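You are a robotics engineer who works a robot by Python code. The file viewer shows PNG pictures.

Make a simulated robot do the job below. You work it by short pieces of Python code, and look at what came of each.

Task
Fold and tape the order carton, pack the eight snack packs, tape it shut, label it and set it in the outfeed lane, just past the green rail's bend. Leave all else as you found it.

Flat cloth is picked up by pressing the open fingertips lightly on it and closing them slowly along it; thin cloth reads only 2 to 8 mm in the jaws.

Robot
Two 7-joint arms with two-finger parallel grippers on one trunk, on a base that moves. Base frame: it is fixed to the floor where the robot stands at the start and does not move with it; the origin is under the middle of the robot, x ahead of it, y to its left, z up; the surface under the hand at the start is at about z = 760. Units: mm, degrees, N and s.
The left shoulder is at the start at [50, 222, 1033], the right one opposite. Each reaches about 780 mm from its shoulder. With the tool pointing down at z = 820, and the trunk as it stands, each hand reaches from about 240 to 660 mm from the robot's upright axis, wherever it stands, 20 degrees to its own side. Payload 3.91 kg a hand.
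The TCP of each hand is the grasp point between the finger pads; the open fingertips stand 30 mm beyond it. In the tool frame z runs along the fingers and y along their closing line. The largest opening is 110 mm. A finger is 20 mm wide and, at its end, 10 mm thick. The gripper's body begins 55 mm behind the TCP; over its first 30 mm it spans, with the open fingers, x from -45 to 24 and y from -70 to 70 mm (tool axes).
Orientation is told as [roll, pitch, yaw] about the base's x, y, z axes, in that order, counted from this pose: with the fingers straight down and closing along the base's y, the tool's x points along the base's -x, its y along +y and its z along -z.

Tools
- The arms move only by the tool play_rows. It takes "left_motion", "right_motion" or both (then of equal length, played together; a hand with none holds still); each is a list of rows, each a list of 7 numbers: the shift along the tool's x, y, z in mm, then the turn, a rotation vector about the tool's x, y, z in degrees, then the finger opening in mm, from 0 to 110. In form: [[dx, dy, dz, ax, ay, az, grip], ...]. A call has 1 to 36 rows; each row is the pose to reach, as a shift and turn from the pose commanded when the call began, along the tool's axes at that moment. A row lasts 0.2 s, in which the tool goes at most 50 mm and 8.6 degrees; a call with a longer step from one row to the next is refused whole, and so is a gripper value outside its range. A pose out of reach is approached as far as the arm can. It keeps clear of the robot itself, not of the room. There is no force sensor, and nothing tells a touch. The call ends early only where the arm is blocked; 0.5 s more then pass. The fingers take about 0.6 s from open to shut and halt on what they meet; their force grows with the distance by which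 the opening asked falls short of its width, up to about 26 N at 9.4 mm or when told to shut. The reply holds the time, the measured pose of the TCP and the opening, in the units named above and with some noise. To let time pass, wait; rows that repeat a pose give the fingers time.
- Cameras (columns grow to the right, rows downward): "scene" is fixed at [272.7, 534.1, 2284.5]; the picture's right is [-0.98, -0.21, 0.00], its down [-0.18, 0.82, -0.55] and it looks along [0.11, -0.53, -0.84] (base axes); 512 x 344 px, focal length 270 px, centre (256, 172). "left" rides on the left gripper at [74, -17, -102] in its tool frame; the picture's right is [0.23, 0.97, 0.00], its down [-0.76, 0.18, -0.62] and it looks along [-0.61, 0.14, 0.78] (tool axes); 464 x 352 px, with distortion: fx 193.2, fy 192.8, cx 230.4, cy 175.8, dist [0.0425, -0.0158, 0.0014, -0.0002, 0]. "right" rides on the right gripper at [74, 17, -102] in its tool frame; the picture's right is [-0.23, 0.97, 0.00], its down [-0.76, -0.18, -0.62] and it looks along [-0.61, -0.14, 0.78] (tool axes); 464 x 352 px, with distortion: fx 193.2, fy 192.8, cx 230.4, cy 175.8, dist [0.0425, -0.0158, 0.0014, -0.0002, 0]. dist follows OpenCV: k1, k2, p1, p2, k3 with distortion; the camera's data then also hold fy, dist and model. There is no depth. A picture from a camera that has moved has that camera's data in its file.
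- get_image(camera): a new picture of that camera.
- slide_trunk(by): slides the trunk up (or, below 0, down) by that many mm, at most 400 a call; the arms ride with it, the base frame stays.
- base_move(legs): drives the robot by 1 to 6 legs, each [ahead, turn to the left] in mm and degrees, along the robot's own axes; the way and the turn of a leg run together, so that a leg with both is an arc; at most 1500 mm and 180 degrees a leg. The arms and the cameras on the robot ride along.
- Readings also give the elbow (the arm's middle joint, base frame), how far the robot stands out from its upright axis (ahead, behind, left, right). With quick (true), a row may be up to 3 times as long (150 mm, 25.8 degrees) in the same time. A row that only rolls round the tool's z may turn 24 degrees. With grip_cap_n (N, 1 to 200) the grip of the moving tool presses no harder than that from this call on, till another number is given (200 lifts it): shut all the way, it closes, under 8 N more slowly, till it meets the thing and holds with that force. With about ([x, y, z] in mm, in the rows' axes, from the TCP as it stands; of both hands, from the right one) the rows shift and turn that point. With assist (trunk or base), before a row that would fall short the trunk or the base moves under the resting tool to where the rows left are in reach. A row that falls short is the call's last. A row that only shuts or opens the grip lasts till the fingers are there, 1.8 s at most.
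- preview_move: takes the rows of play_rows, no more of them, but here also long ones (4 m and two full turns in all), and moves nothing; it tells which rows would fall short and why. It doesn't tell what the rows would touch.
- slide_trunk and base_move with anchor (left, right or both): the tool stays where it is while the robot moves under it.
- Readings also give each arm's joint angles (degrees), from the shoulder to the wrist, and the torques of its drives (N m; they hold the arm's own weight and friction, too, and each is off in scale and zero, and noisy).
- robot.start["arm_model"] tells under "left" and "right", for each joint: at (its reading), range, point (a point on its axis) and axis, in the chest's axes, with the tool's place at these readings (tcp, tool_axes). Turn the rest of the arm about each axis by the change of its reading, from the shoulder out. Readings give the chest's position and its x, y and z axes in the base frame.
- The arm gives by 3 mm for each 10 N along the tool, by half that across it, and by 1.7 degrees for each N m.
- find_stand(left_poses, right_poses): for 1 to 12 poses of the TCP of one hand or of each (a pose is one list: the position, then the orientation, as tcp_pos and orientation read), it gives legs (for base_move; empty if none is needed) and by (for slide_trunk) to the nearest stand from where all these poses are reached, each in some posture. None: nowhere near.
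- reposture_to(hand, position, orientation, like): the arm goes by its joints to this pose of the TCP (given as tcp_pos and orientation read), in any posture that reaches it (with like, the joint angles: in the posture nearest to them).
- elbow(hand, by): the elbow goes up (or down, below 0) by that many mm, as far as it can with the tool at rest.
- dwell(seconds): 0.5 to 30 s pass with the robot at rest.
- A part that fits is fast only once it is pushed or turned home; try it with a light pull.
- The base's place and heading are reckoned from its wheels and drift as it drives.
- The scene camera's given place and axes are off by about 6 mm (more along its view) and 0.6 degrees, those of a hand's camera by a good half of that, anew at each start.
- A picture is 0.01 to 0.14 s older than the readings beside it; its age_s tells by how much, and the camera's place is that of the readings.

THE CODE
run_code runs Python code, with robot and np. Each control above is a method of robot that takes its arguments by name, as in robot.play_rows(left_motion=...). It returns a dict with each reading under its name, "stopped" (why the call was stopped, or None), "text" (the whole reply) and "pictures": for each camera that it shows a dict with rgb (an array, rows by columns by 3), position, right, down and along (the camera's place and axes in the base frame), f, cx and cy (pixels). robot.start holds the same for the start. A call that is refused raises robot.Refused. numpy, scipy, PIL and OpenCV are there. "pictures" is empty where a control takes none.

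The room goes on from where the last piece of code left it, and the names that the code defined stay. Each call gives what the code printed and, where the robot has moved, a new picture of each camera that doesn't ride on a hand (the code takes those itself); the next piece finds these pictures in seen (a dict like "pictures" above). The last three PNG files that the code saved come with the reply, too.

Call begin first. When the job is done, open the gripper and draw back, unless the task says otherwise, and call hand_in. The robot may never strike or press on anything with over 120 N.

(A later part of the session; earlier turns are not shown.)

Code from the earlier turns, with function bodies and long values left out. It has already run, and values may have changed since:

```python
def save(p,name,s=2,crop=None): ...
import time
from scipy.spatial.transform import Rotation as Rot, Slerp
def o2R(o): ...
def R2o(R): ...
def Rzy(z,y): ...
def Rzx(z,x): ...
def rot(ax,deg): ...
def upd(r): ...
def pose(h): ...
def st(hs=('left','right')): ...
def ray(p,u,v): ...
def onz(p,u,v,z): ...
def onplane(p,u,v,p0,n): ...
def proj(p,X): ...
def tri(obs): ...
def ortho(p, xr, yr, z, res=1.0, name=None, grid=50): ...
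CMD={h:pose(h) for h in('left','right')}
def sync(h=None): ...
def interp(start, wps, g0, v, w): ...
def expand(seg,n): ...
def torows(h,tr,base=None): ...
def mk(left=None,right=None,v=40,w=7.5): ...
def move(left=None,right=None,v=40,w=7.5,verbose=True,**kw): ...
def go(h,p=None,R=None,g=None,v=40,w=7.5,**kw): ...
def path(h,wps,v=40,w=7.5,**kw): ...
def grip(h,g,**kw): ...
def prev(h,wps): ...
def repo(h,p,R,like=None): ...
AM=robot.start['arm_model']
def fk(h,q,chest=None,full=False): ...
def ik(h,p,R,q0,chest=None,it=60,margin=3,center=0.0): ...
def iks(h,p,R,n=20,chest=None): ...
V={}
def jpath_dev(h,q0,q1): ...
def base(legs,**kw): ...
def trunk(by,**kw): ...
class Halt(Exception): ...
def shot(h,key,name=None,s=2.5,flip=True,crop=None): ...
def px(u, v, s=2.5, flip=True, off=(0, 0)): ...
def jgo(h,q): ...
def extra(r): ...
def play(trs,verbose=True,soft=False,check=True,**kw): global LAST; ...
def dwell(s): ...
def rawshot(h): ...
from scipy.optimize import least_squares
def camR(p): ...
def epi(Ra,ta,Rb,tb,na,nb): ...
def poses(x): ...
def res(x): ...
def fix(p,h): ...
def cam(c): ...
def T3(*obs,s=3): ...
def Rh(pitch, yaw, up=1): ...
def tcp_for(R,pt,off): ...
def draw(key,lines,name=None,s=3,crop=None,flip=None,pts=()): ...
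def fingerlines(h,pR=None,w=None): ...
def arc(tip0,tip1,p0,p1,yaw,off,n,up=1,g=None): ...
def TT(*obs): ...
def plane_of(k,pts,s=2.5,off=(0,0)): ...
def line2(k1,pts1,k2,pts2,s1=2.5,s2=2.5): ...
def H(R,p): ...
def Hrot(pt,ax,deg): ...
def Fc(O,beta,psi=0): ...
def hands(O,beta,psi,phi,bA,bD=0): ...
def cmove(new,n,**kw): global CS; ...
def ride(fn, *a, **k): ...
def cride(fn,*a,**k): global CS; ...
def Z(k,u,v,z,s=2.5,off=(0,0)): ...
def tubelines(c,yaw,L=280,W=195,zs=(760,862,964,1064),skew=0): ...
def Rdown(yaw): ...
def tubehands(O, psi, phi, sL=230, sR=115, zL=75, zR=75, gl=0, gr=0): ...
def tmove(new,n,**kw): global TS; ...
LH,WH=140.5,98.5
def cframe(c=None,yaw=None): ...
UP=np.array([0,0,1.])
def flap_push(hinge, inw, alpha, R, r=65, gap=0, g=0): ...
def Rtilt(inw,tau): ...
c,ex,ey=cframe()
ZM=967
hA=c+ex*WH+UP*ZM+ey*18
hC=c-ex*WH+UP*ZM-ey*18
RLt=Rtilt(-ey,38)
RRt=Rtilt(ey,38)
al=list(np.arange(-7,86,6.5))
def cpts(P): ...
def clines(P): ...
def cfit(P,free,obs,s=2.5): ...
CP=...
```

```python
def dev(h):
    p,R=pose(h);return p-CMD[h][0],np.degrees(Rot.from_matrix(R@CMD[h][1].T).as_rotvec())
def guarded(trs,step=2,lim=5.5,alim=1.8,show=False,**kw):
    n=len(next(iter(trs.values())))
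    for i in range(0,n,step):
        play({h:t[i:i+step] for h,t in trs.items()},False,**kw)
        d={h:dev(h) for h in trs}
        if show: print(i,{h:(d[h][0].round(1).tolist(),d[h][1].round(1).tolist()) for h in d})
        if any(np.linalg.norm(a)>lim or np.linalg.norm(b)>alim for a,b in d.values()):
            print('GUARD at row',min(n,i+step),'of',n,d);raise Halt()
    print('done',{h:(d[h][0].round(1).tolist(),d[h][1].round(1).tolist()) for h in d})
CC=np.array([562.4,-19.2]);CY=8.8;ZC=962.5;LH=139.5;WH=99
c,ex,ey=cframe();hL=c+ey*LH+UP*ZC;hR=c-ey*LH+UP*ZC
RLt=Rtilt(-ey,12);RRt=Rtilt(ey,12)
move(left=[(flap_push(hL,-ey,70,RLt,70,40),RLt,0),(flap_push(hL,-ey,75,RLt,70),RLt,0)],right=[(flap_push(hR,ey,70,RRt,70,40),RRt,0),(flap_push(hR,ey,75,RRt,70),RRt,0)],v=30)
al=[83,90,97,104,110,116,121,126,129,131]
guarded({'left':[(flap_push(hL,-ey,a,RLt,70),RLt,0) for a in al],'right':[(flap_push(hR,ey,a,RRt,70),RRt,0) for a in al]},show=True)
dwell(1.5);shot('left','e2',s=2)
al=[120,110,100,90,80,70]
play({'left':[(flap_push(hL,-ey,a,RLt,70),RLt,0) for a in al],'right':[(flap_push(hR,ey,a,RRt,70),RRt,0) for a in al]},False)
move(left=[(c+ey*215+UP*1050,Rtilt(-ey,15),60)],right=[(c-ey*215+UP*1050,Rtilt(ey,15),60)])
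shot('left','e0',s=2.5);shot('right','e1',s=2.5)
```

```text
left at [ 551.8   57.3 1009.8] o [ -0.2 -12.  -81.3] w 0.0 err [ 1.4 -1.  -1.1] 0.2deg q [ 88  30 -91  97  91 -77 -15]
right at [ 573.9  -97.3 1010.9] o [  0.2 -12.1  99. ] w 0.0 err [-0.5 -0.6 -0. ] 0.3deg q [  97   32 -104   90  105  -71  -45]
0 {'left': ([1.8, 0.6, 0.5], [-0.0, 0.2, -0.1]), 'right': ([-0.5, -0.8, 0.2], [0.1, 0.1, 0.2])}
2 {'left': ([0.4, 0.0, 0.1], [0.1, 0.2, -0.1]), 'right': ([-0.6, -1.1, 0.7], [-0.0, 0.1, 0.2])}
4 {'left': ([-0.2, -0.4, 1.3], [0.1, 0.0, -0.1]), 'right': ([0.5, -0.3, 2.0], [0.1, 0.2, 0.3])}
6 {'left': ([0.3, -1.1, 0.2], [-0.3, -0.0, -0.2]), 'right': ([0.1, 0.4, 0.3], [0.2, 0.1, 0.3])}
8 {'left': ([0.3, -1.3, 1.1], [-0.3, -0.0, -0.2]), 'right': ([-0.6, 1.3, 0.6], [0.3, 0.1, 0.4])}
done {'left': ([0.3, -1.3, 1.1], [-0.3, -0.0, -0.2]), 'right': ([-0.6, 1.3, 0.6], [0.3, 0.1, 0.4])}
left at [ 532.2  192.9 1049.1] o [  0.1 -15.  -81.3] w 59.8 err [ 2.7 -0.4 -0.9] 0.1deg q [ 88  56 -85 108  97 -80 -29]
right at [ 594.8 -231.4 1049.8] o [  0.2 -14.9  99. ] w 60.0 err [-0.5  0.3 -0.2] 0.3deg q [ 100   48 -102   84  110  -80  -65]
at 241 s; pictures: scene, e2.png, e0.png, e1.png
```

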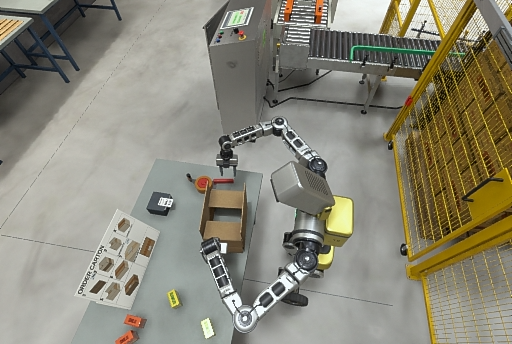

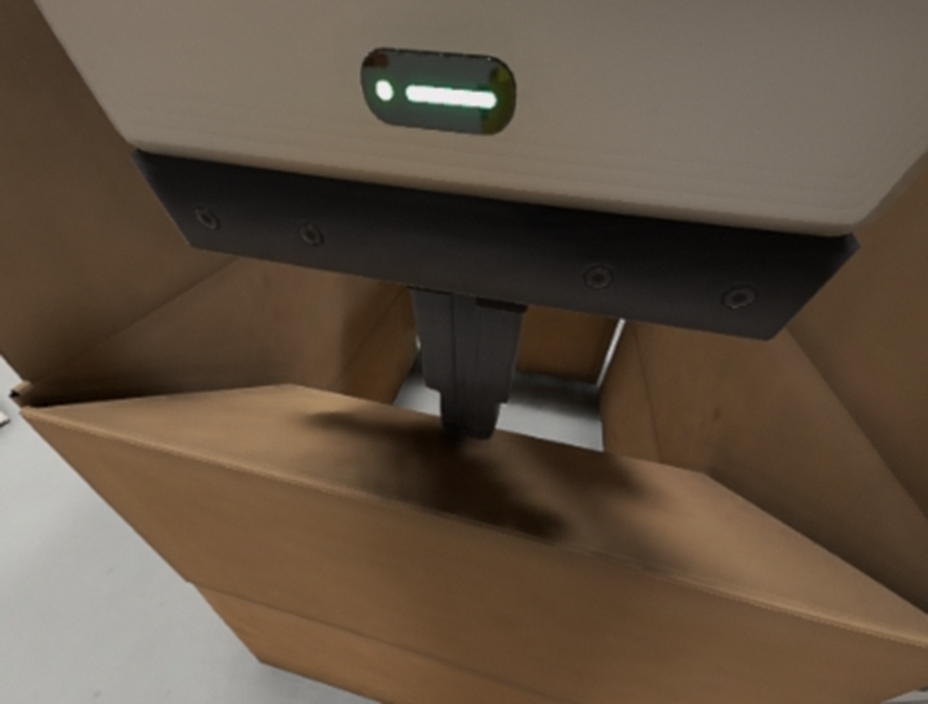

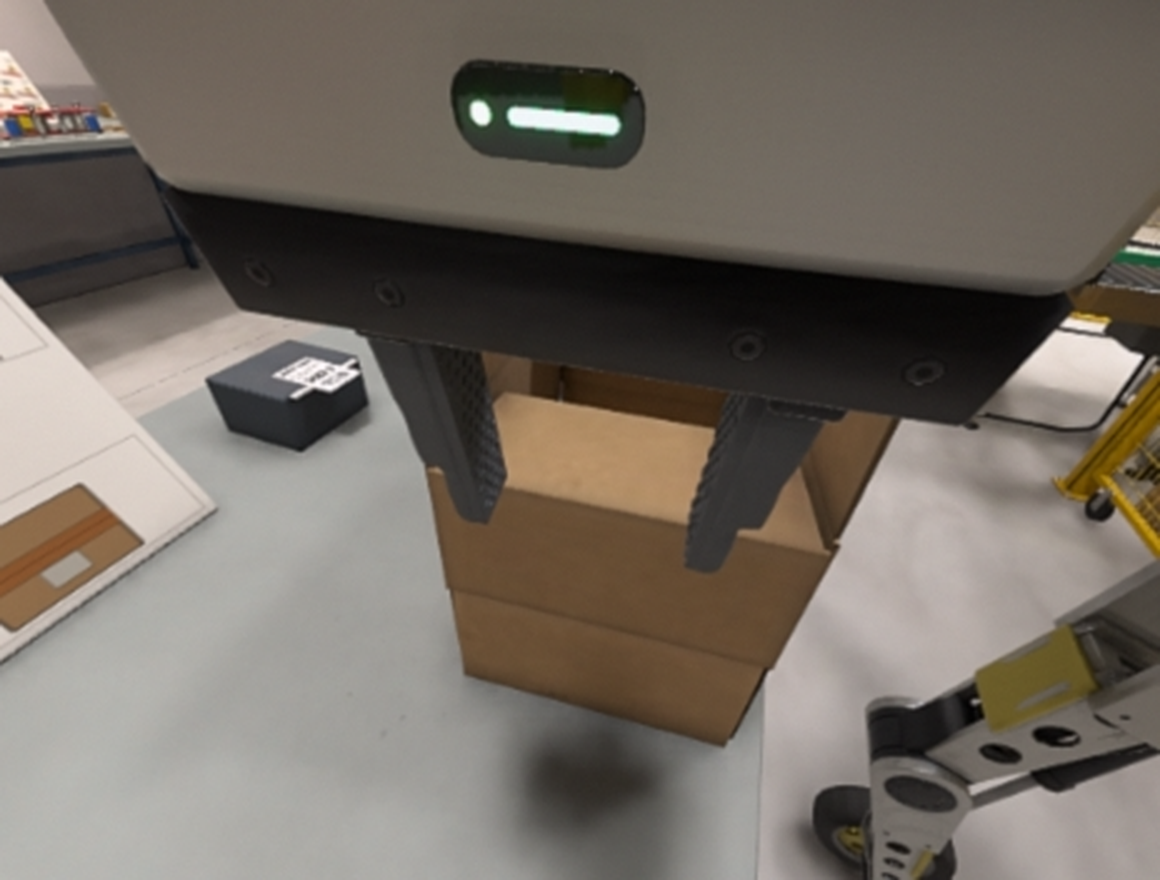

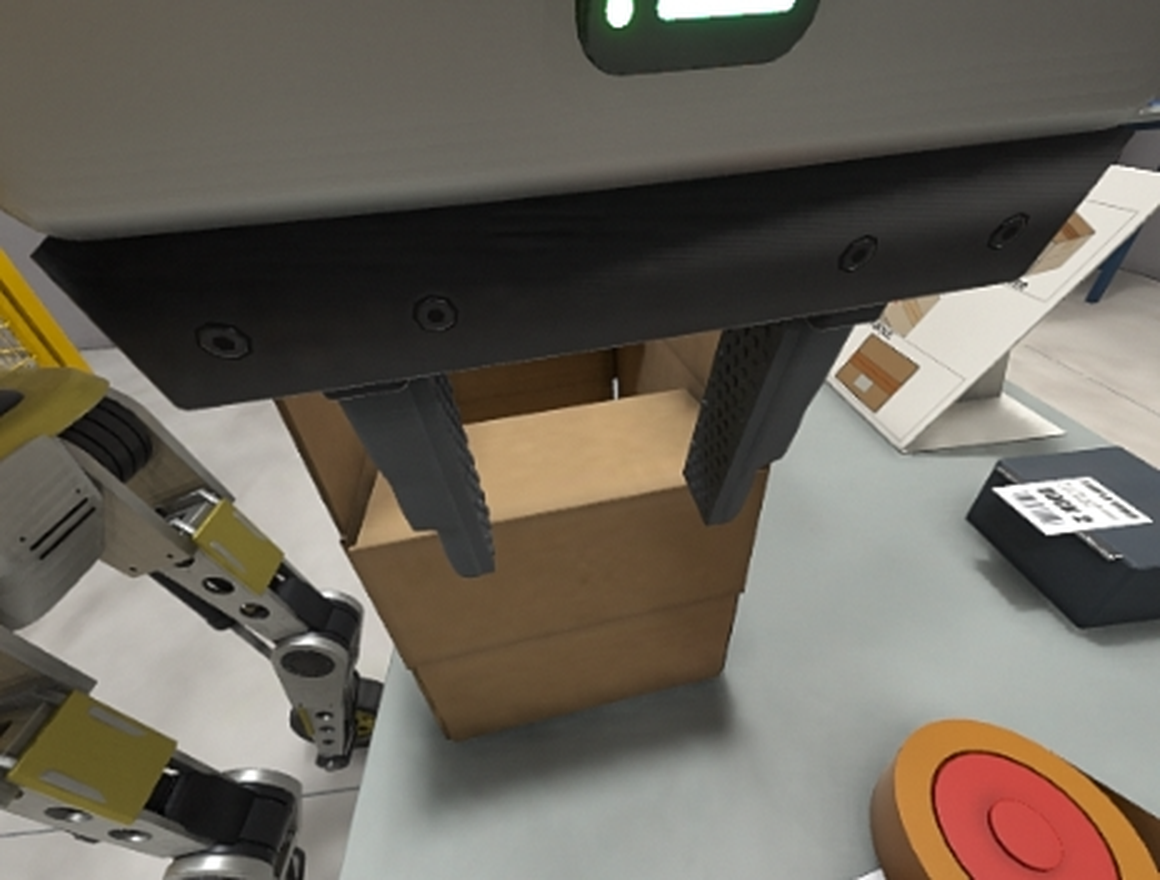

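```python
CP['F']=100
CP=cfit(CP,['cx','cy','yaw','skew','al','ar','L','W','zc','H'],[('e0','h_nl',831,554),('e0','foot_fl',465,674),('e0','foot_nl',725,745),('e0','min_fl',505,392),('e0','low_fl',447,589),('e0','low_nl',773,668),('e1','h_nr',352,551),('e1','foot_nr',453,740),('e1','foot_fr',722,673),('e1','min_fr',685,389),('e1','low_nr',407,668),('e1','low_fr',744,592)])
draw('e0',clines(CP),'e0.png',4,(160,120,370,300));draw('e1',clines(CP),'e1.png',4,(100,120,330,300));
```

```text
{'cx': 562.0, 'cy': -19.4, 'yaw': 9.0, 'skew': -0.6, 'al': 94.9, 'ar': 95.7, 'L': 281.3, 'W': 203.5, 'zc': 961.4, 'H': 99.9} res [0.4 1.1 1.4 0.9 0.2 0.5 0.6 1.6 0.7 0.9 0.8 0.7]
at 241 s; pictures: e0.png, e1.png
```

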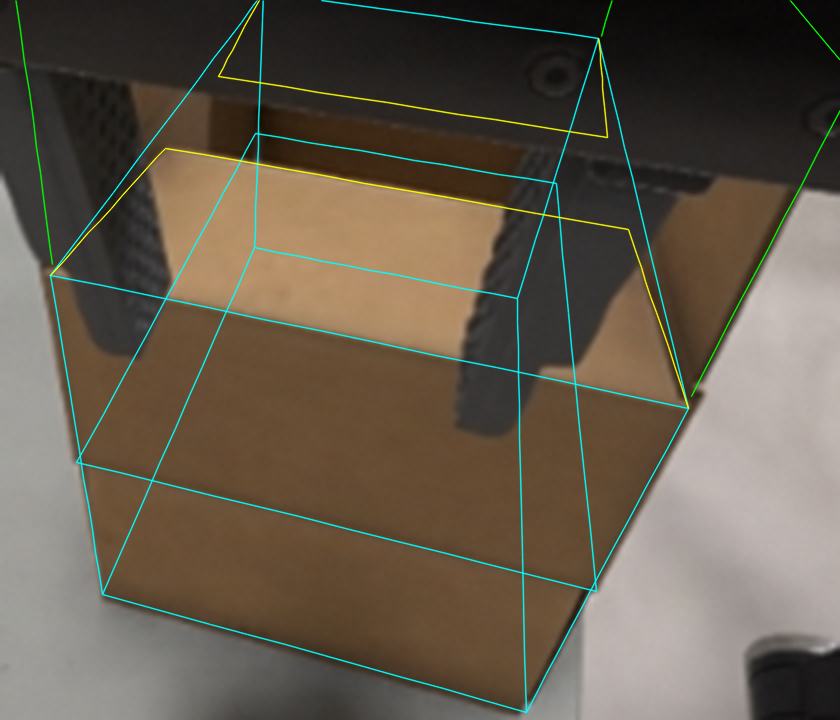

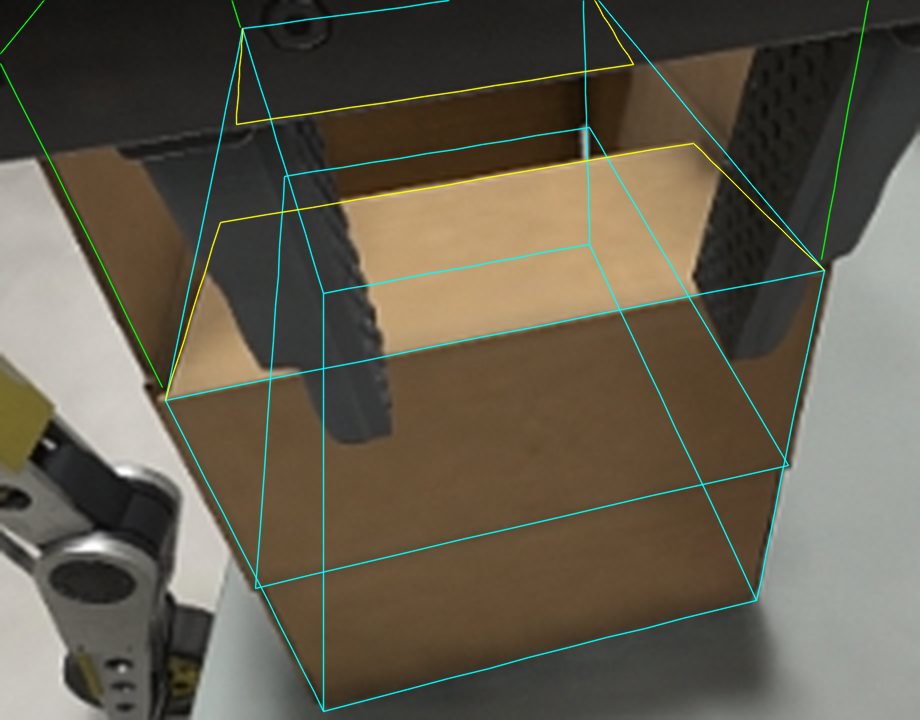

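```python
CC=np.array([562,-19.4]);CY=9;WH=99.5;ZM=964.5
c,ex,ey=cframe()
hA=c+ex*WH+UP*ZM+ey*8;hC=c-ex*WH+UP*ZM-ey*8
RLt=Rtilt(-ey,38);RRt=Rtilt(ey,38)
move(left=[(c+ey*170+UP*1160,None,0),(flap_push(hA,-ex,0,RLt,160,30),RLt,0),(flap_push(hA,-ex,0,RLt,78,15),RLt,0)],right=[(c-ey*170+UP*1160,None,0),(flap_push(hC,ex,0,RRt,160,25),RRt,0),(flap_push(hC,ex,0,RRt,78,15),RRt,0)])
al=list(np.arange(-2,83,6))
guarded({'left':[(flap_push(hA,-ex,a,RLt,76)+ey*max(0,a-40)*.3,RLt,0) for a in al],'right':[(flap_push(hC,ex,a,RRt,76)-ey*max(0,a-40)*.3,RRt,0) for a in al]},show=True)
shot('left','e0',s=2);shot('right','e1',s=2)
```

```text
left at [ 684.3   25.8 1065.3] o [  0.  -38.3 -81.1] w 0.1 err [ 1.9 -0.  -0.1] 0.3deg q [ 83  21 -78  61 106 -67 -46]
right at [ 441.8  -66.6 1064.2] o [  0.3 -38.   98.8] w 0.0 err [ 0.2 -2.  -1.2] 0.2deg q [ 96  52 -99 122 114 -52 -38]
0 {'left': ([1.3, 0.2, -0.9], [-0.2, -0.1, -0.0]), 'right': ([1.0, -0.8, -0.3], [-0.2, 0.4, 0.0])}
2 {'left': ([3.2, -0.4, 0.1], [-0.1, -0.5, 0.2]), 'right': ([-1.6, -1.8, -0.8], [-0.2, 0.6, 0.3])}
4 {'left': ([3.6, 1.8, -0.3], [-0.2, -0.7, 0.4]), 'right': ([-3.4, -1.3, -0.8], [-0.5, 0.9, 0.6])}
6 {'left': ([3.8, 2.1, 0.3], [-0.1, -0.5, 0.3]), 'right': ([-2.7, 0.9, 0.1], [-0.5, 0.7, 0.4])}
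8 {'left': ([3.4, 1.6, 1.8], [-0.4, -0.7, 0.3]), 'right': ([-2.0, -1.2, -0.5], [-0.3, 0.6, 0.3])}
10 {'left': ([2.1, 0.4, 2.8], [-0.5, -0.6, 0.2]), 'right': ([-3.1, -1.6, 1.3], [0.0, 0.4, 0.4])}
12 {'left': ([1.8, -1.3, 3.8], [-0.7, -0.5, 0.1]), 'right': ([-2.2, 0.1, 1.8], [0.2, 0.4, 0.6])}
14 {'left': ([1.3, -3.5, 1.5], [-0.7, -0.4, 0.0]), 'right': ([-1.8, 2.0, 1.8], [0.4, 0.3, 0.5])}
done {'left': ([1.3, -3.5, 1.5], [-0.7, -0.4, 0.0]), 'right': ([-1.8, 2.0, 1.8], [0.4, 0.3, 0.5])}
at 251 s; pictures: scene, e0.png, e1.png
```

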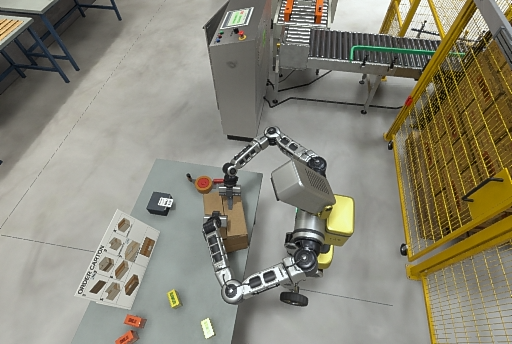

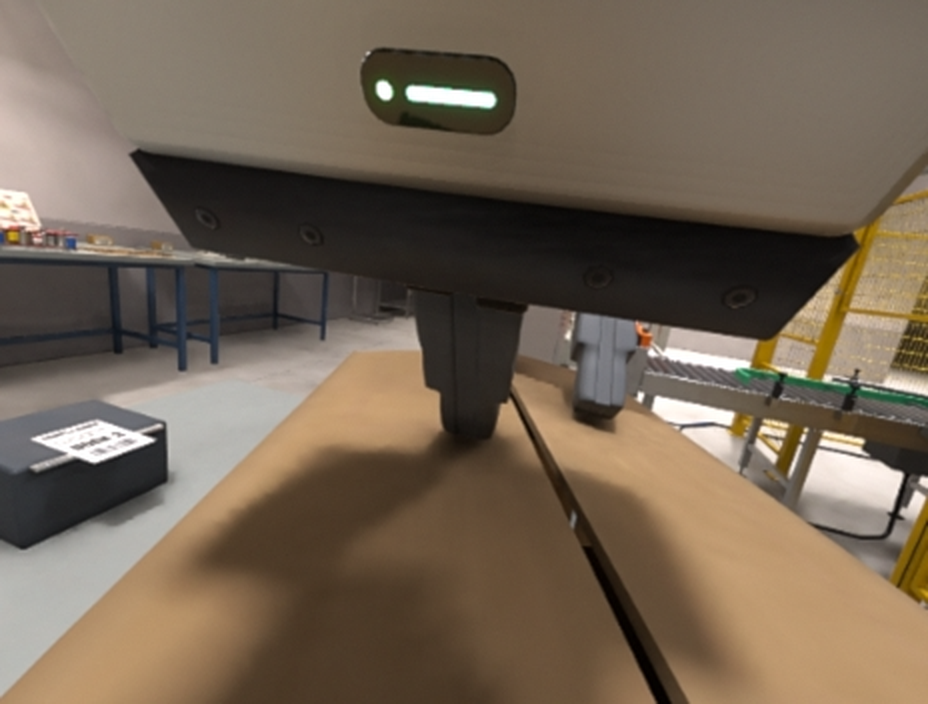

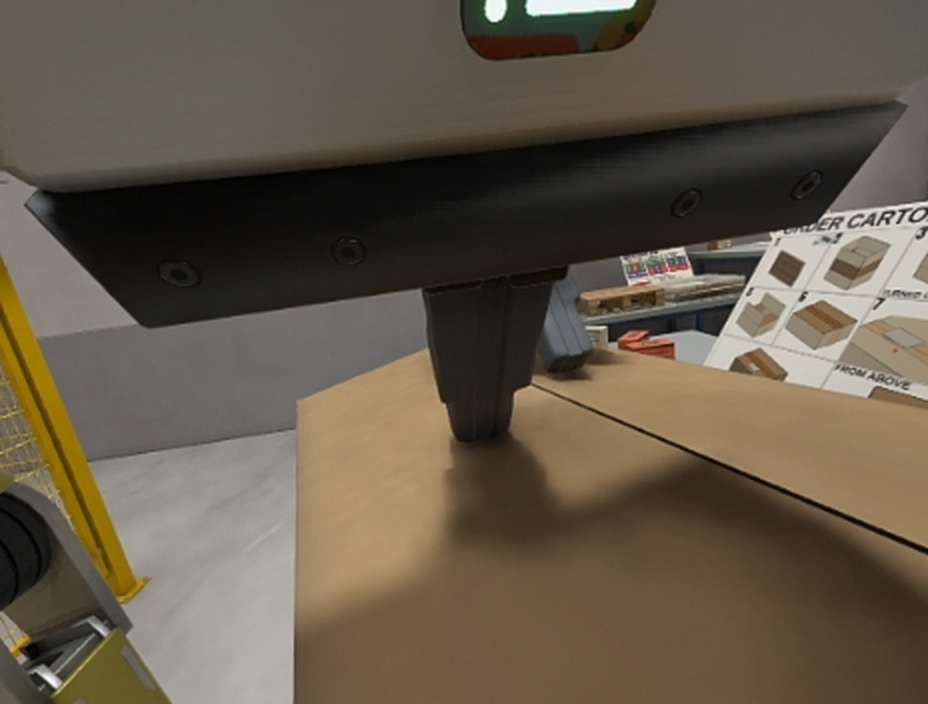

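```python
al=[85,88,90,92,94,96,98,100,103,106,109,112]
try: guarded({'left':[(flap_push(hA,-ex,a,RLt,76)+ey*12.6,RLt,0) for a in al],'right':[(flap_push(hC,ex,a,RRt,76)-ey*12.6,RRt,0) for a in al]},step=1,lim=6.5,show=True)
except Halt: pass
shot('left','e0',s=2);shot('right','e1',s=2)
```

```text
0 {'left': ([1.1, -1.2, 3.7], [-0.8, -0.4, -0.1]), 'right': ([-1.2, 0.7, 3.0], [0.3, 0.2, 0.3])}
1 {'left': ([1.2, -1.5, 1.9], [-0.7, -0.3, -0.2]), 'right': ([-0.8, 0.4, 3.3], [0.3, 0.1, 0.3])}
2 {'left': ([2.8, -0.9, 3.3], [-0.7, -0.3, -0.2]), 'right': ([-0.4, -0.4, 2.1], [0.4, 0.1, 0.2])}
3 {'left': ([1.1, -2.1, 5.1], [-0.8, -0.4, -0.3]), 'right': ([-0.6, -0.5, 4.3], [0.4, -0.0, 0.1])}
4 {'left': ([1.2, -2.0, 7.3], [-0.9, -0.7, -0.1]), 'right': ([-0.8, -0.6, 6.5], [0.5, 0.0, 0.1])}
GUARD at row 5 of 12 {'left': (array([ 1.2, -2. ,  7.3]), array([-0.9, -0.7, -0.1])), 'right': (array([-0.8, -0.6,  6.5]), array([0.5, 0. , 0.1]))}
at 253 s; pictures: scene, e0.png, e1.png
```

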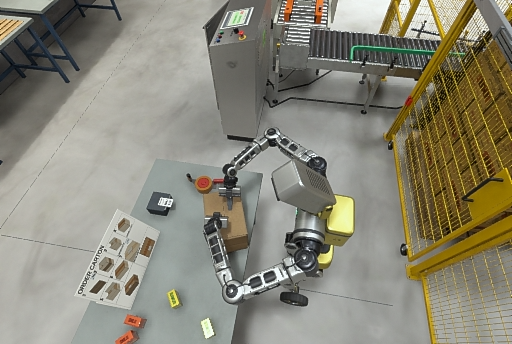

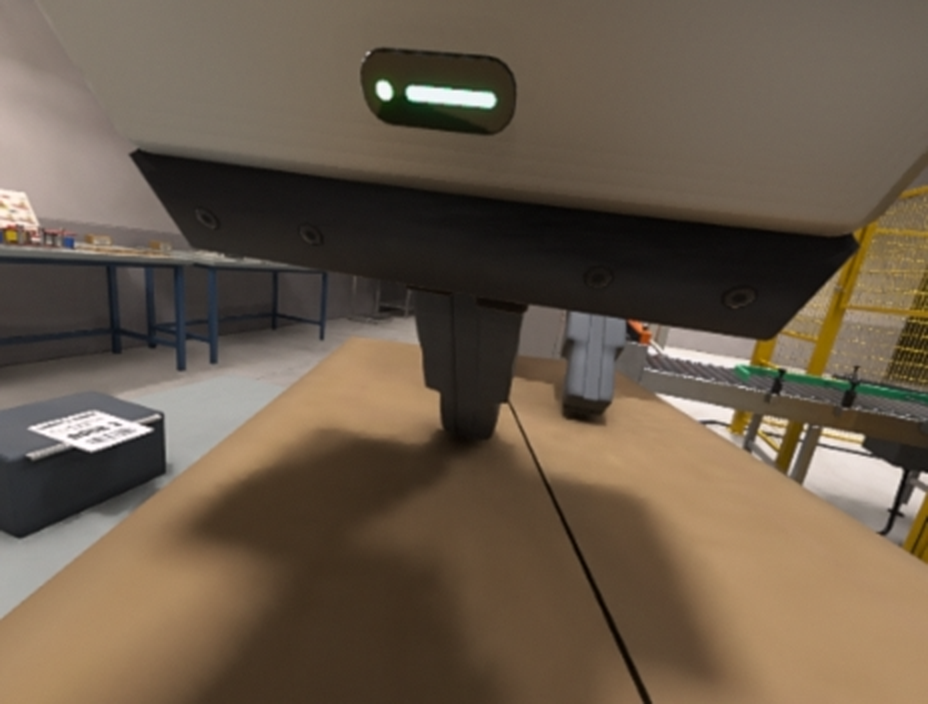

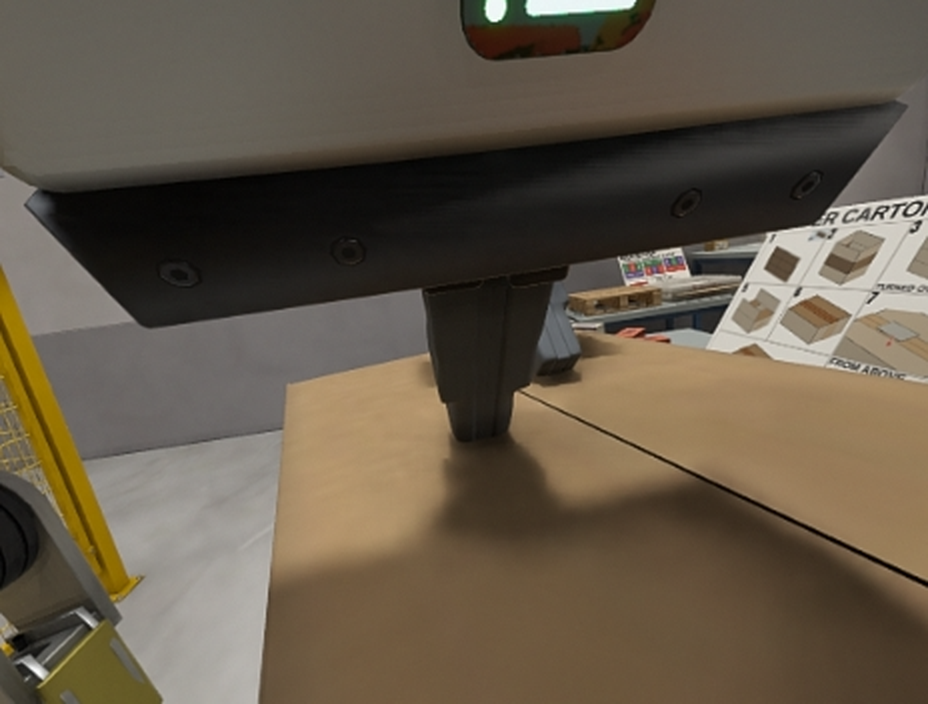

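```python
def majp(a): return {'left':[(flap_push(hA,-ex,x,RLt,76)+ey*12.6,RLt,0) for x in a],'right':[(flap_push(hC,ex,x,RRt,76)-ey*12.6,RRt,0) for x in a]}
play(majp([91.5]));dwell(15)
play(majp([85,75,65,55,45]),False)
move(left=[(c+ey*235+UP*1080,Rtilt(-ey,20),110)],right=[(c-ey*235+UP*1080,Rtilt(ey,20),110)])
shot('left','e0',s=2.5);shot('right','e1',s=2.5)
```

```text
left at [580.1  20.2 997.7] o [  0.6 -38.9 -81.4] w 0.1 err [ 1.1 -2.   4.4] 1.0deg q [ 74  34 -84  93  94 -52 -29]
right at [544.4 -61.5 996.9] o [  0.  -38.5  99.1] w 0.0 err [-0.6 -0.5  3.6] 0.5deg q [ 83  40 -96  94 116 -55 -57]
left at [ 525.5  213.  1080.2] o [  0.1 -20.5 -81.4] w 110.0 err [0.3 0.3 0.2] 0.6deg q [ 87  62 -81 109 102 -80 -34]
right at [ 599.8 -252.2 1080.3] o [  0.2 -20.1  99.1] w 110.2 err [ 1.  -0.7  0.3] 0.3deg q [ 98  50 -97  80 114 -84 -71]
at 272 s; pictures: scene, e0.png, e1.png
```

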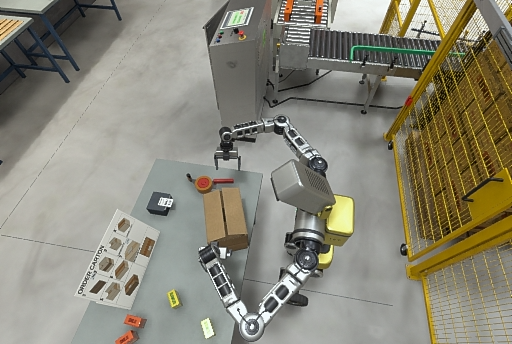

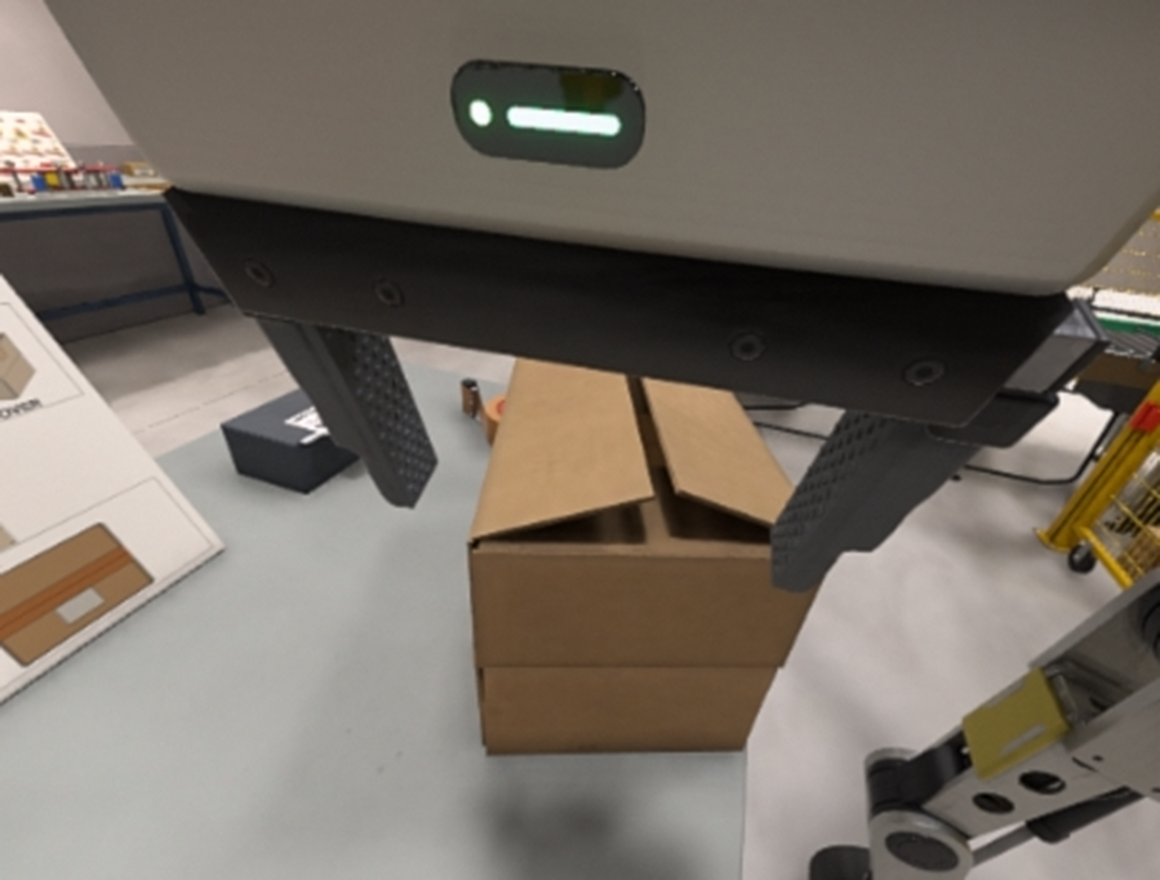

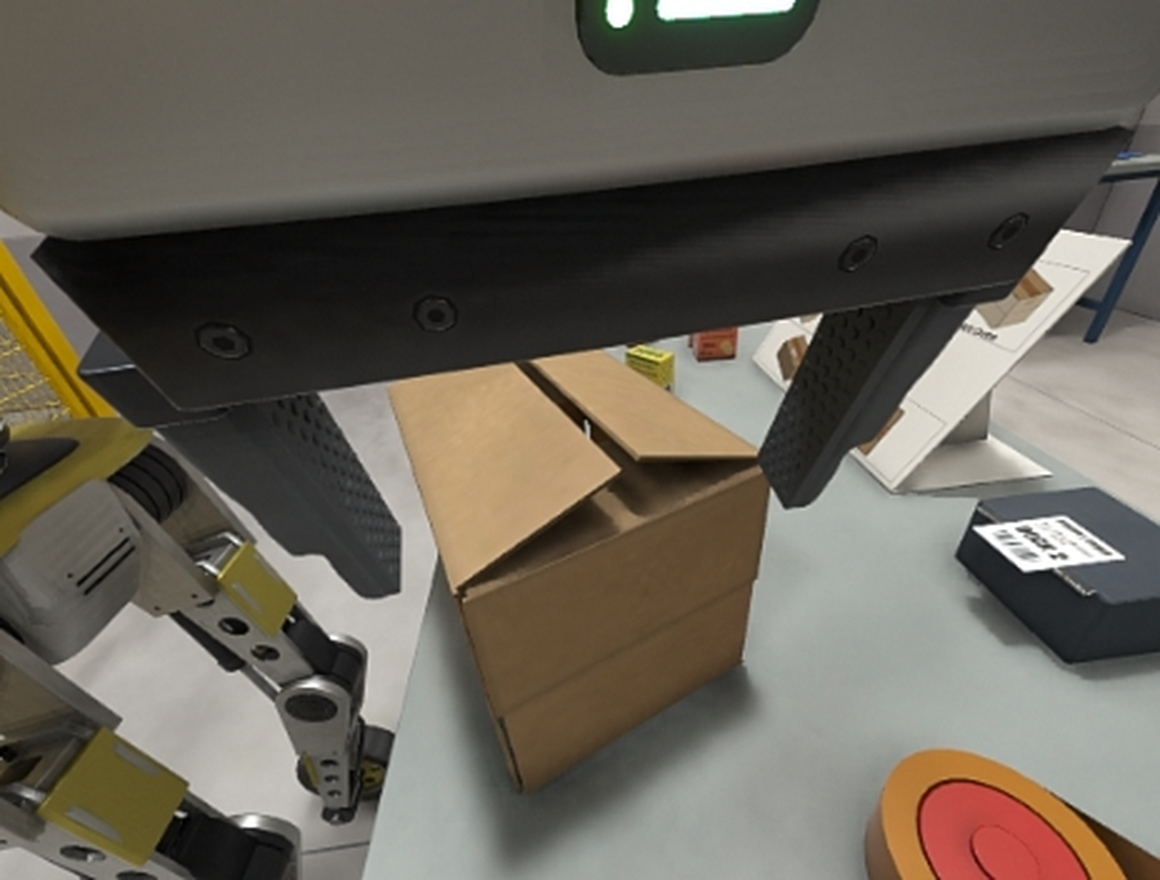

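```python
CP.update(yaw=20,af=70,an=70,L=282,W=202,H=100,zc=962)
CP=cfit(CP,['cx','cy','yaw','skew','af','an','F'],[('e0','mh_fl',472,540),('e0','foot_fl',487,753),('e0','foot_nl',743,750),('e0','maj_fl',654,496),('e0','maj_nl',676,491),('e0','low_fl',475,667),('e0','low_nl',783,666),('e1','h_nr',465,602),('e1','foot_nr',524,792),('e1','foot_fr',742,661),('e1','maj_nr',621,470),('e1','maj_fr',637,459),('e1','low_fr',756,579),('e1','mh_nl',388,385)])
print(cpts(CP)['foot_nl'],cpts(CP)['foot_fr'])
draw('e0',clines(CP),'e0.png',4,(160,120,370,320));
```

```text
{'cx': 567.1, 'cy': -16.8, 'yaw': 22.1, 'skew': 2.1, 'af': 68.5, 'an': 68.3, 'F': 101.0} res [1.4 1.4 0.4 0.7 1.3 0.5 0.6 1.4 1.7 0.8 1.2 1.1 0.8 2.2]
[423.8  73.3 760. ] [ 710.5 -107.   760. ]
at 272 s; pictures: e0.png
```

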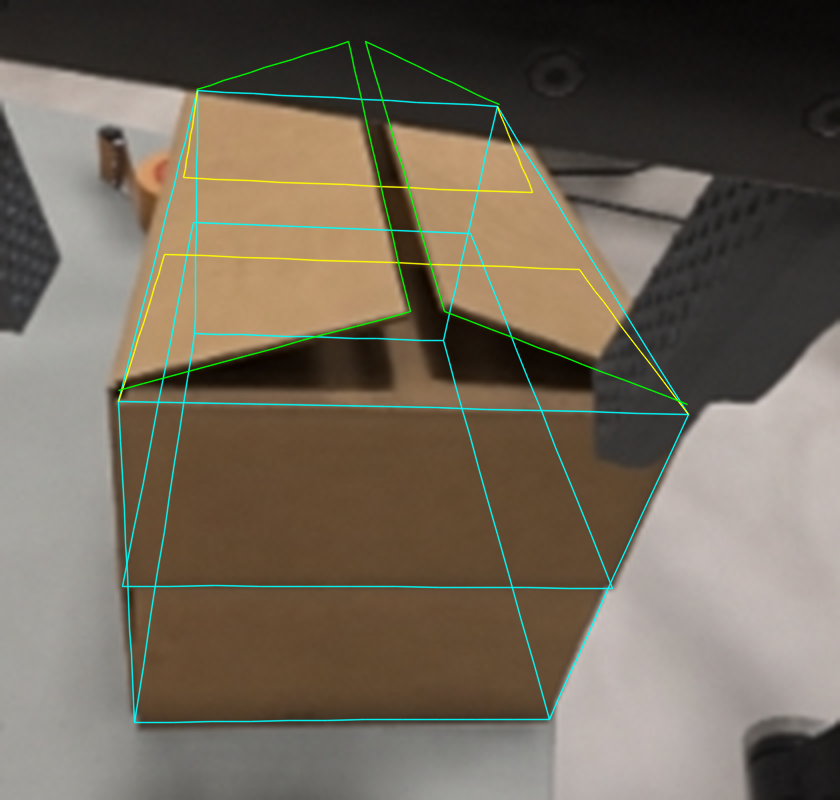

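```python
def Tgrip(tau,fg=-195,ug=-3):
    t=np.radians(tau);z=np.array([np.sin(t),0,-np.cos(t)]);return H(Rzx(z,[-1,0,0]),np.array([fg,26.7,ug]))
def gunT(c,yaw,s,z,gam,xo=0):
    R=rot([0,0,1],yaw);ex,ey=R[:,0],R[:,1];g=np.radians(gam)
    f=-ey*np.sin(g)-UP*np.cos(g);b=-ey*np.cos(g)+UP*np.sin(g)
    return H(np.c_[f,b,-ex],np.array([c[0],c[1],0])+ey*s+ex*xo+UP*z)
def tapeplan(top): return [(-175,top-50,-30),(-152,top-50,-30),(-152,top,-25),(-141,top+11,-15),(0,top+11,0),(70,top+11,20),(141,top+11,40),(152,top,50),(152,top-50,55),(160,top-50,20),(200,top,10)]
def study(c,yaw,top,tau,bx,by,bz,bh=0,show=False):
    ch=(np.array([bx,by,bz],float),rot([0,0,1],bh));rg=np.array(AM['right']['range']);q=np.array([85,35,-90,100,50,-60,70.]);worst=99;out=[]
    for s,z,g in tapeplan(top):
        T=gunT(c,yaw,s,z,g)@Tgrip(tau)
        q,ep,er=ik('right',T[:3,3],T[:3,:3],q,ch,center=0.5,it=40)
        m=min((q-rg[:,0]).min(),(rg[:,1]-q).min()) if ep<3 and er<1.5 else -ep-er
        pts=fk('right',q,ch,True)[2];w=ch[1].T@(pts[5]-ch[0])
        worst=min(worst,m);out.append(w[0])
        if show: print(s,z,g,T[:3,3].round(),q.round(),'elb',pts[3].round(),'wr',pts[5].round(),round(m))
    return round(worst),round(min(out))
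for yaw,cc in((0,(570,-30)),(22,(590,-20)),(10,(580,-20)),(-15,(580,-20))):
  for tau in(20,35):
    print(yaw,tau,[(bx,bz,study(cc,yaw,968,tau,bx,0,bz)) for bx in(-50,30,100) for bz in(1100,1220)])
```

```text
0 20 [(-50, 1100, (-242, 440)), (-50, 1220, (-244, 444)), (30, 1100, (-219, 364)), (30, 1220, (-225, 364)), (100, 1100, (-194, 294)), (100, 1220, (-195, 294))]
0 35 [(-50, 1100, (-247, 449)), (-50, 1220, (-270, 450)), (30, 1100, (-215, 384)), (30, 1220, (-226, 387)), (100, 1100, (-222, 317)), (100, 1220, (-193, 317))]
22 20 [(-50, 1100, (-119, 369)), (-50, 1220, (-131, 369)), (30, 1100, (-118, 289)), (30, 1220, (-102, 289)), (100, 1100, (-104, 220)), (100, 1220, (-127, 230))]
22 35 [(-50, 1100, (-183, 387)), (-50, 1220, (-318, 579)), (30, 1100, (-160, 323)), (30, 1220, (-83, 285)), (100, 1100, (-167, 253)), (100, 1220, (-94, 223))]
10 20 [(-50, 1100, (-205, 418)), (-50, 1220, (-188, 410)), (30, 1100, (-197, 338)), (30, 1220, (-185, 338)), (100, 1100, (-165, 268)), (100, 1220, (-186, 268))]
10 35 [(-50, 1100, (-245, 433)), (-50, 1220, (-158, 382)), (30, 1100, (-222, 360)), (30, 1220, (-148, 325)), (100, 1100, (-203, 288)), (100, 1220, (-152, 285))]
-15 20 [(-50, 1100, (-287, 376)), (-50, 1220, (-290, 376)), (30, 1100, (-261, 296)), (30, 1220, (-273, 296)), (100, 1100, (-220, 250)), (100, 1220, (-241, 244))]
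-15 35 [(-50, 1100, (-288, 392)), (-50, 1220, (-317, 392)), (30, 1100, (-277, 312)), (30, 1220, (-262, 312)), (100, 1100, (-257, 248)), (100, 1220, (-238, 252))]
at 272 s; pictures: none, as the robot has not moved
```

```python
study((590,-20),22,968,35,30,0,1220,show=True);print()
study((590,-20),22,968,10,30,0,1150,show=True)
```

```text
-175 918 -30 [ 704. -293. 1074.] [ 107.   40. -140.   57.   16.   34.  -53.] elb [ 311. -404. 1273.] wr [ 580. -402. 1168.] 7
-152 918 -30 [ 695. -272. 1074.] [ 105.   44. -131.   64.    2.   28.  -45.] elb [ 302. -416. 1266.] wr [ 571. -381. 1168.] 16
-152 968 -25 [ 690. -259. 1133.] [ 115.   44. -132.   70.  -16.   26.  -28.] elb [ 289. -419. 1301.] wr [ 563. -360. 1232.] 15
-141 979 -15 [ 674. -220. 1160.] [ 126.   40. -141.   81.  -34.   17.   -9.] elb [ 281. -402. 1347.] wr [ 540. -305. 1266.] 6
0 979 0 [ 603.  -44. 1174.] [ 132.   20. -133.  101. -117.   30.   84.] elb [ 299. -312. 1401.] wr [ 459. -102. 1283.] 14
70 979 20 [ 551.   85. 1171.] [ 126.   -1. -117.   95. -118.   61.   79.] elb [ 327. -197. 1385.] wr [ 393.   61. 1274.] 22
141 979 40 [ 501.  209. 1146.] [ 104.  -20. -101.   76. -133.   94.   61.] elb [ 346. -102. 1282.] wr [ 351.  182. 1229.] -63
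152 968 50 [ 486.  245. 1114.] [  85.  -20.  -92.   81. -161.   98.   42.] elb [ 352. -102. 1198.] wr [ 318.  185. 1188.] -64
152 918 55 [ 482.  256. 1052.] [  83.  -20. -101.   80. -161.   96.   45.] elb [ 350. -102. 1183.] wr [ 315.  180. 1135.] -83
160 918 20 [ 517.  168. 1110.] [  91.  -11.  -92.   84. -146.   86.   66.] elb [ 368. -144. 1224.] wr [ 359.  144. 1213.] 12
200 968 10 [ 515.  174. 1165.] [ 100.   -9.  -90.   85. -135.   81.   72.] elb [ 366. -156. 1273.] wr [ 364.  133. 1272.] 14

-175 918 -30 [ 704. -293. 1074.] [ 81.  56. -85.  77. -40.   8. -25.] elb [ 260. -459. 1123.] wr [ 536. -378. 1102.] 62
-152 918 -30 [ 695. -272. 1074.] [ 86.  57. -93.  81. -42.   3. -19.] elb [ 260. -460. 1137.] wr [ 528. -357. 1102.] 54
-152 968 -25 [ 690. -259. 1133.] [ 111.   54. -118.   85.  -39.   -1.  -13.] elb [ 259. -453. 1208.] wr [ 521. -342. 1163.] 29
-141 979 -15 [ 674. -220. 1160.] [ 129.   46. -139.   93.  -26.  -11.  -21.] elb [ 258. -426. 1274.] wr [ 504. -298. 1192.] 8
0 979 0 [ 603.  -44. 1174.] [ 135.   24. -134.  110.   15.  -40.  -56.] elb [ 286. -328. 1338.] wr [ 429. -114. 1207.] 13
70 979 20 [ 551.   85. 1171.] [ 131.    3. -120.  105.   32.  -60.  -80.] elb [ 311. -222. 1338.] wr [ 373.   25. 1202.] 26
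141 979 40 [ 501.  209. 1146.] [ 119.  -19. -109.   88.   34.  -77. -107.] elb [ 324. -109. 1280.] wr [ 319.  159. 1171.] 4
152 968 50 [ 486.  245. 1114.] [  96.  -20.  -98.   81.   15.  -90. -131.] elb [ 352. -102. 1177.] wr [ 321.  182. 1132.] -46
152 918 55 [ 482.  256. 1052.] [  61.  -20.  -82.   78.  -26.  -88. -159.] elb [ 320. -102. 1019.] wr [ 324.  183. 1063.] -72
160 918 20 [ 517.  168. 1110.] [  65.   -9.  -71.   96.  -10.  -82. -136.] elb [ 347. -159. 1033.] wr [ 340.  108. 1141.] 14
200 968 10 [ 515.  174. 1165.] [  76.   -9.  -69.   96.    1.  -84. -125.] elb [ 364. -157. 1086.] wr [ 339.  109. 1197.] 14
at 272 s; pictures: none, as the robot has not moved
```

```python
def study2(c,yaw,top,tau,ch,q0s=([85,35,-90,100,50,-60,70.],[85,35,-90,100,-50,60,-70.],[60,35,-60,100,0,-30,0.]),show=False):
    rg=np.array(AM['right']['range']);best=(-999,None)
    for q in q0s:
        q=np.array(q);worst=99;Q=[]
        for s,z,g in tapeplan(top)[::-1]:
            T=gunT(c,yaw,s,z,g)@Tgrip(tau)
            q,ep,er=ik('right',T[:3,3],T[:3,:3],q,ch,center=0.5,it=25)
            m=min((q-rg[:,0]).min(),(rg[:,1]-q).min()) if ep<3 and er<1.5 else -ep-er
            worst=min(worst,m);Q.append(q)
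            if worst<-20: break
        if worst>best[0]: best=(worst,Q[::-1])
    return best
t0=time.time();res_=[]
for yaw in(0,20,40):
  for tau in(15,35):
    for bx,by,bh in [(0,120,0),(60,120,0),(0,200,0),(60,200,0),(0,0,20),(60,0,20),(60,0,35),(0,100,15),(60,100,15)]:
        w,Q=study2((600,-20),yaw,968,tau,(np.array([bx,by,1180.]),rot([0,0,1],bh)),q0s=([85,10,-90,100,0,-60,-60.],))
        res_.append((round(w),yaw,tau,bx,by,bh))
print(time.time()-t0);print(sorted(res_)[::-1][:25])
```

```text
4.08881688117981
[(11, 0, 15, 0, 100, 15), (9, 0, 15, 60, 100, 15), (8, 20, 15, 60, 0, 20), (3, 0, 35, 60, 100, 15), (3, 0, 35, 60, 0, 35), (-13, 20, 15, 60, 0, 35), (-16, 0, 15, 60, 0, 35), (-17, 20, 35, 60, 0, 20), (-21, 20, 35, 60, 0, 35), (-21, 20, 15, 0, 120, 0), (-21, 0, 35, 0, 100, 15), (-22, 0, 15, 60, 200, 0), (-23, 40, 15, 60, 0, 35), (-23, 40, 15, 60, 0, 20), (-25, 20, 15, 60, 200, 0), (-26, 40, 15, 60, 100, 15), (-28, 20, 35, 60, 120, 0), (-28, 0, 35, 60, 200, 0), (-29, 40, 15, 0, 0, 20), (-29, 20, 15, 60, 100, 15), (-30, 40, 35, 60, 0, 20), (-31, 0, 15, 0, 200, 0), (-32, 40, 35, 0, 200, 0), (-32, 20, 35, 0, 100, 15), (-32, 20, 35, 0, 0, 20)]
at 272 s; pictures: none, as the robot has not moved
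```

```python
def tapeplan(top): return [(-175,top-50,-20),(-152,top-50,-20),(-152,top,-20),(-141,top+11,-15),(0,top+11,0),(70,top+11,20),(141,top+11,40),(152,top,48),(152,top-48,50),(160,top-48,20),(200,top,10)]
def lm(p,R,ch,q0=(85,30,-85,95,90,-70,-20.)):
    rg=np.array(AM['left']['range']);q,ep,er=ik('left',p,R,np.array(q0),ch,center=0.5,it=40)
    return (min((q-rg[:,0]).min(),(rg[:,1]-q).min()) if ep<3 and er<1.5 else -ep-er),q
res_=[];t0=time.time()
for yaw in(-15,0,15,30):
  for tau in(15,30):
    for cx_ in(470,530,590):
      for cy_ in(-120,-190,-260):
        for bz in(1100,1200):
          ch=(np.array([0,0,bz*1.]),np.eye(3))
          w,Q=study2((cx_,cy_),yaw,968,tau,ch,q0s=([85,10,-90,100,0,-60,-60.],))
          if w<0: continue
          c_,ex_,ey_=cframe((cx_,cy_),yaw);R=Rtilt(-ey_,30)
          m1=lm(c_+ey_*95+UP*968-R@[10,0,30],R,ch)[0];m2=lm(c_+ey_*20+UP*968-R@[10,0,30],R,ch)[0]
          res_.append((round(w),round(m1),round(m2),yaw,tau,cx_,cy_,bz))
print(time.time()-t0)
for r in sorted(res_,key=lambda r:-min(r[0],r[1]))[:24]: print(r)
```

```text
12.204026222229004
(11, 12, -18, -15, 15, 470, -260, 1100)
(11, 27, 11, 0, 15, 530, -190, 1100)
(11, 41, 24, 30, 15, 590, -120, 1200)
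(10, 10, -25, 0, 15, 590, -190, 1100)
(9, 34, 20, 0, 15, 470, -190, 1100)
(9, 28, 12, 0, 15, 530, -190, 1200)
(9, 12, -24, 0, 15, 590, -190, 1200)
(8, 12, -18, -15, 30, 470, -260, 1100)
(7, 13, -18, -15, 30, 470, -260, 1200)
(7, 46, 31, 30, 15, 530, -120, 1200)
(5, 13, -18, -15, 15, 470, -260, 1200)
(5, 35, 21, 0, 15, 470, -190, 1200)
(5, 45, 30, 15, 15, 530, -120, 1200)
(4, 27, 11, 0, 30, 530, -190, 1100)
(4, 42, 29, 15, 15, 530, -120, 1100)
(3, 27, 15, -15, 15, 470, -190, 1100)
(3, 28, 16, -15, 15, 470, -190, 1200)
(3, 21, 4, 0, 15, 470, -260, 1100)
(3, 34, 20, 0, 30, 470, -190, 1100)
(3, 35, 21, 0, 30, 470, -190, 1200)
(3, 28, 12, 0, 30, 530, -190, 1200)
(3, 10, -25, 0, 30, 590, -190, 1100)
(3, 12, -24, 0, 30, 590, -190, 1200)
(3, 43, 35, 15, 15, 470, -120, 1100)
at 272 s; pictures: none, as the robot has not moved
```

```python
sync()
def endhands(cc,yaw,z,half,tilt=45,g=90):
    c_,ex_,ey_=cframe(cc,yaw);out=[]
    for sg in(1,-1):
        R=Rtilt(-sg*ey_,tilt);out.append((c_+sg*ey_*half+UP*z-R@np.array([-10,0,29]),R,g))
    return out
cc=(567.1,-16.8);yw=22.5
l,r=endhands(cc,yw,1010,175);l2,r2=endhands(cc,yw,925,165);l3,r3=endhands(cc,yw,925,149)
move(left=[l,l2,l3],right=[r,r2,r3],v=30)
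for hf in(145,142,140,138):
    l,r=endhands(cc,yw,925,hf);play({'left':[l],'right':[r]},False)
    print(hf,[round(float(dev(h)[0]@cframe(cc,yw)[2]),1) for h in('left','right')])
shot('left','e0',s=2);shot('right','e1',s=2)
```

```text
left at [499.4 146.3 936.6] o [  0.1 -44.5 -67.3] w 89.9 err [-0.1 -0.  -1.8] 0.6deg q [ 63  65 -91 116  85 -30 -23]
right at [ 635.6 -179.4  937.4] o [  0.1 -44.6 112.5] w 89.9 err [ 0.9  0.5 -1. ] 0.4deg q [  74   26  -90   37  130  -87 -109]
145 [0.4, -0.3]
142 [2.2, -2.8]
140 [3.0, -5.0]
138 [5.0, -7.7]
at 276 s; pictures: scene, e0.png, e1.png
```

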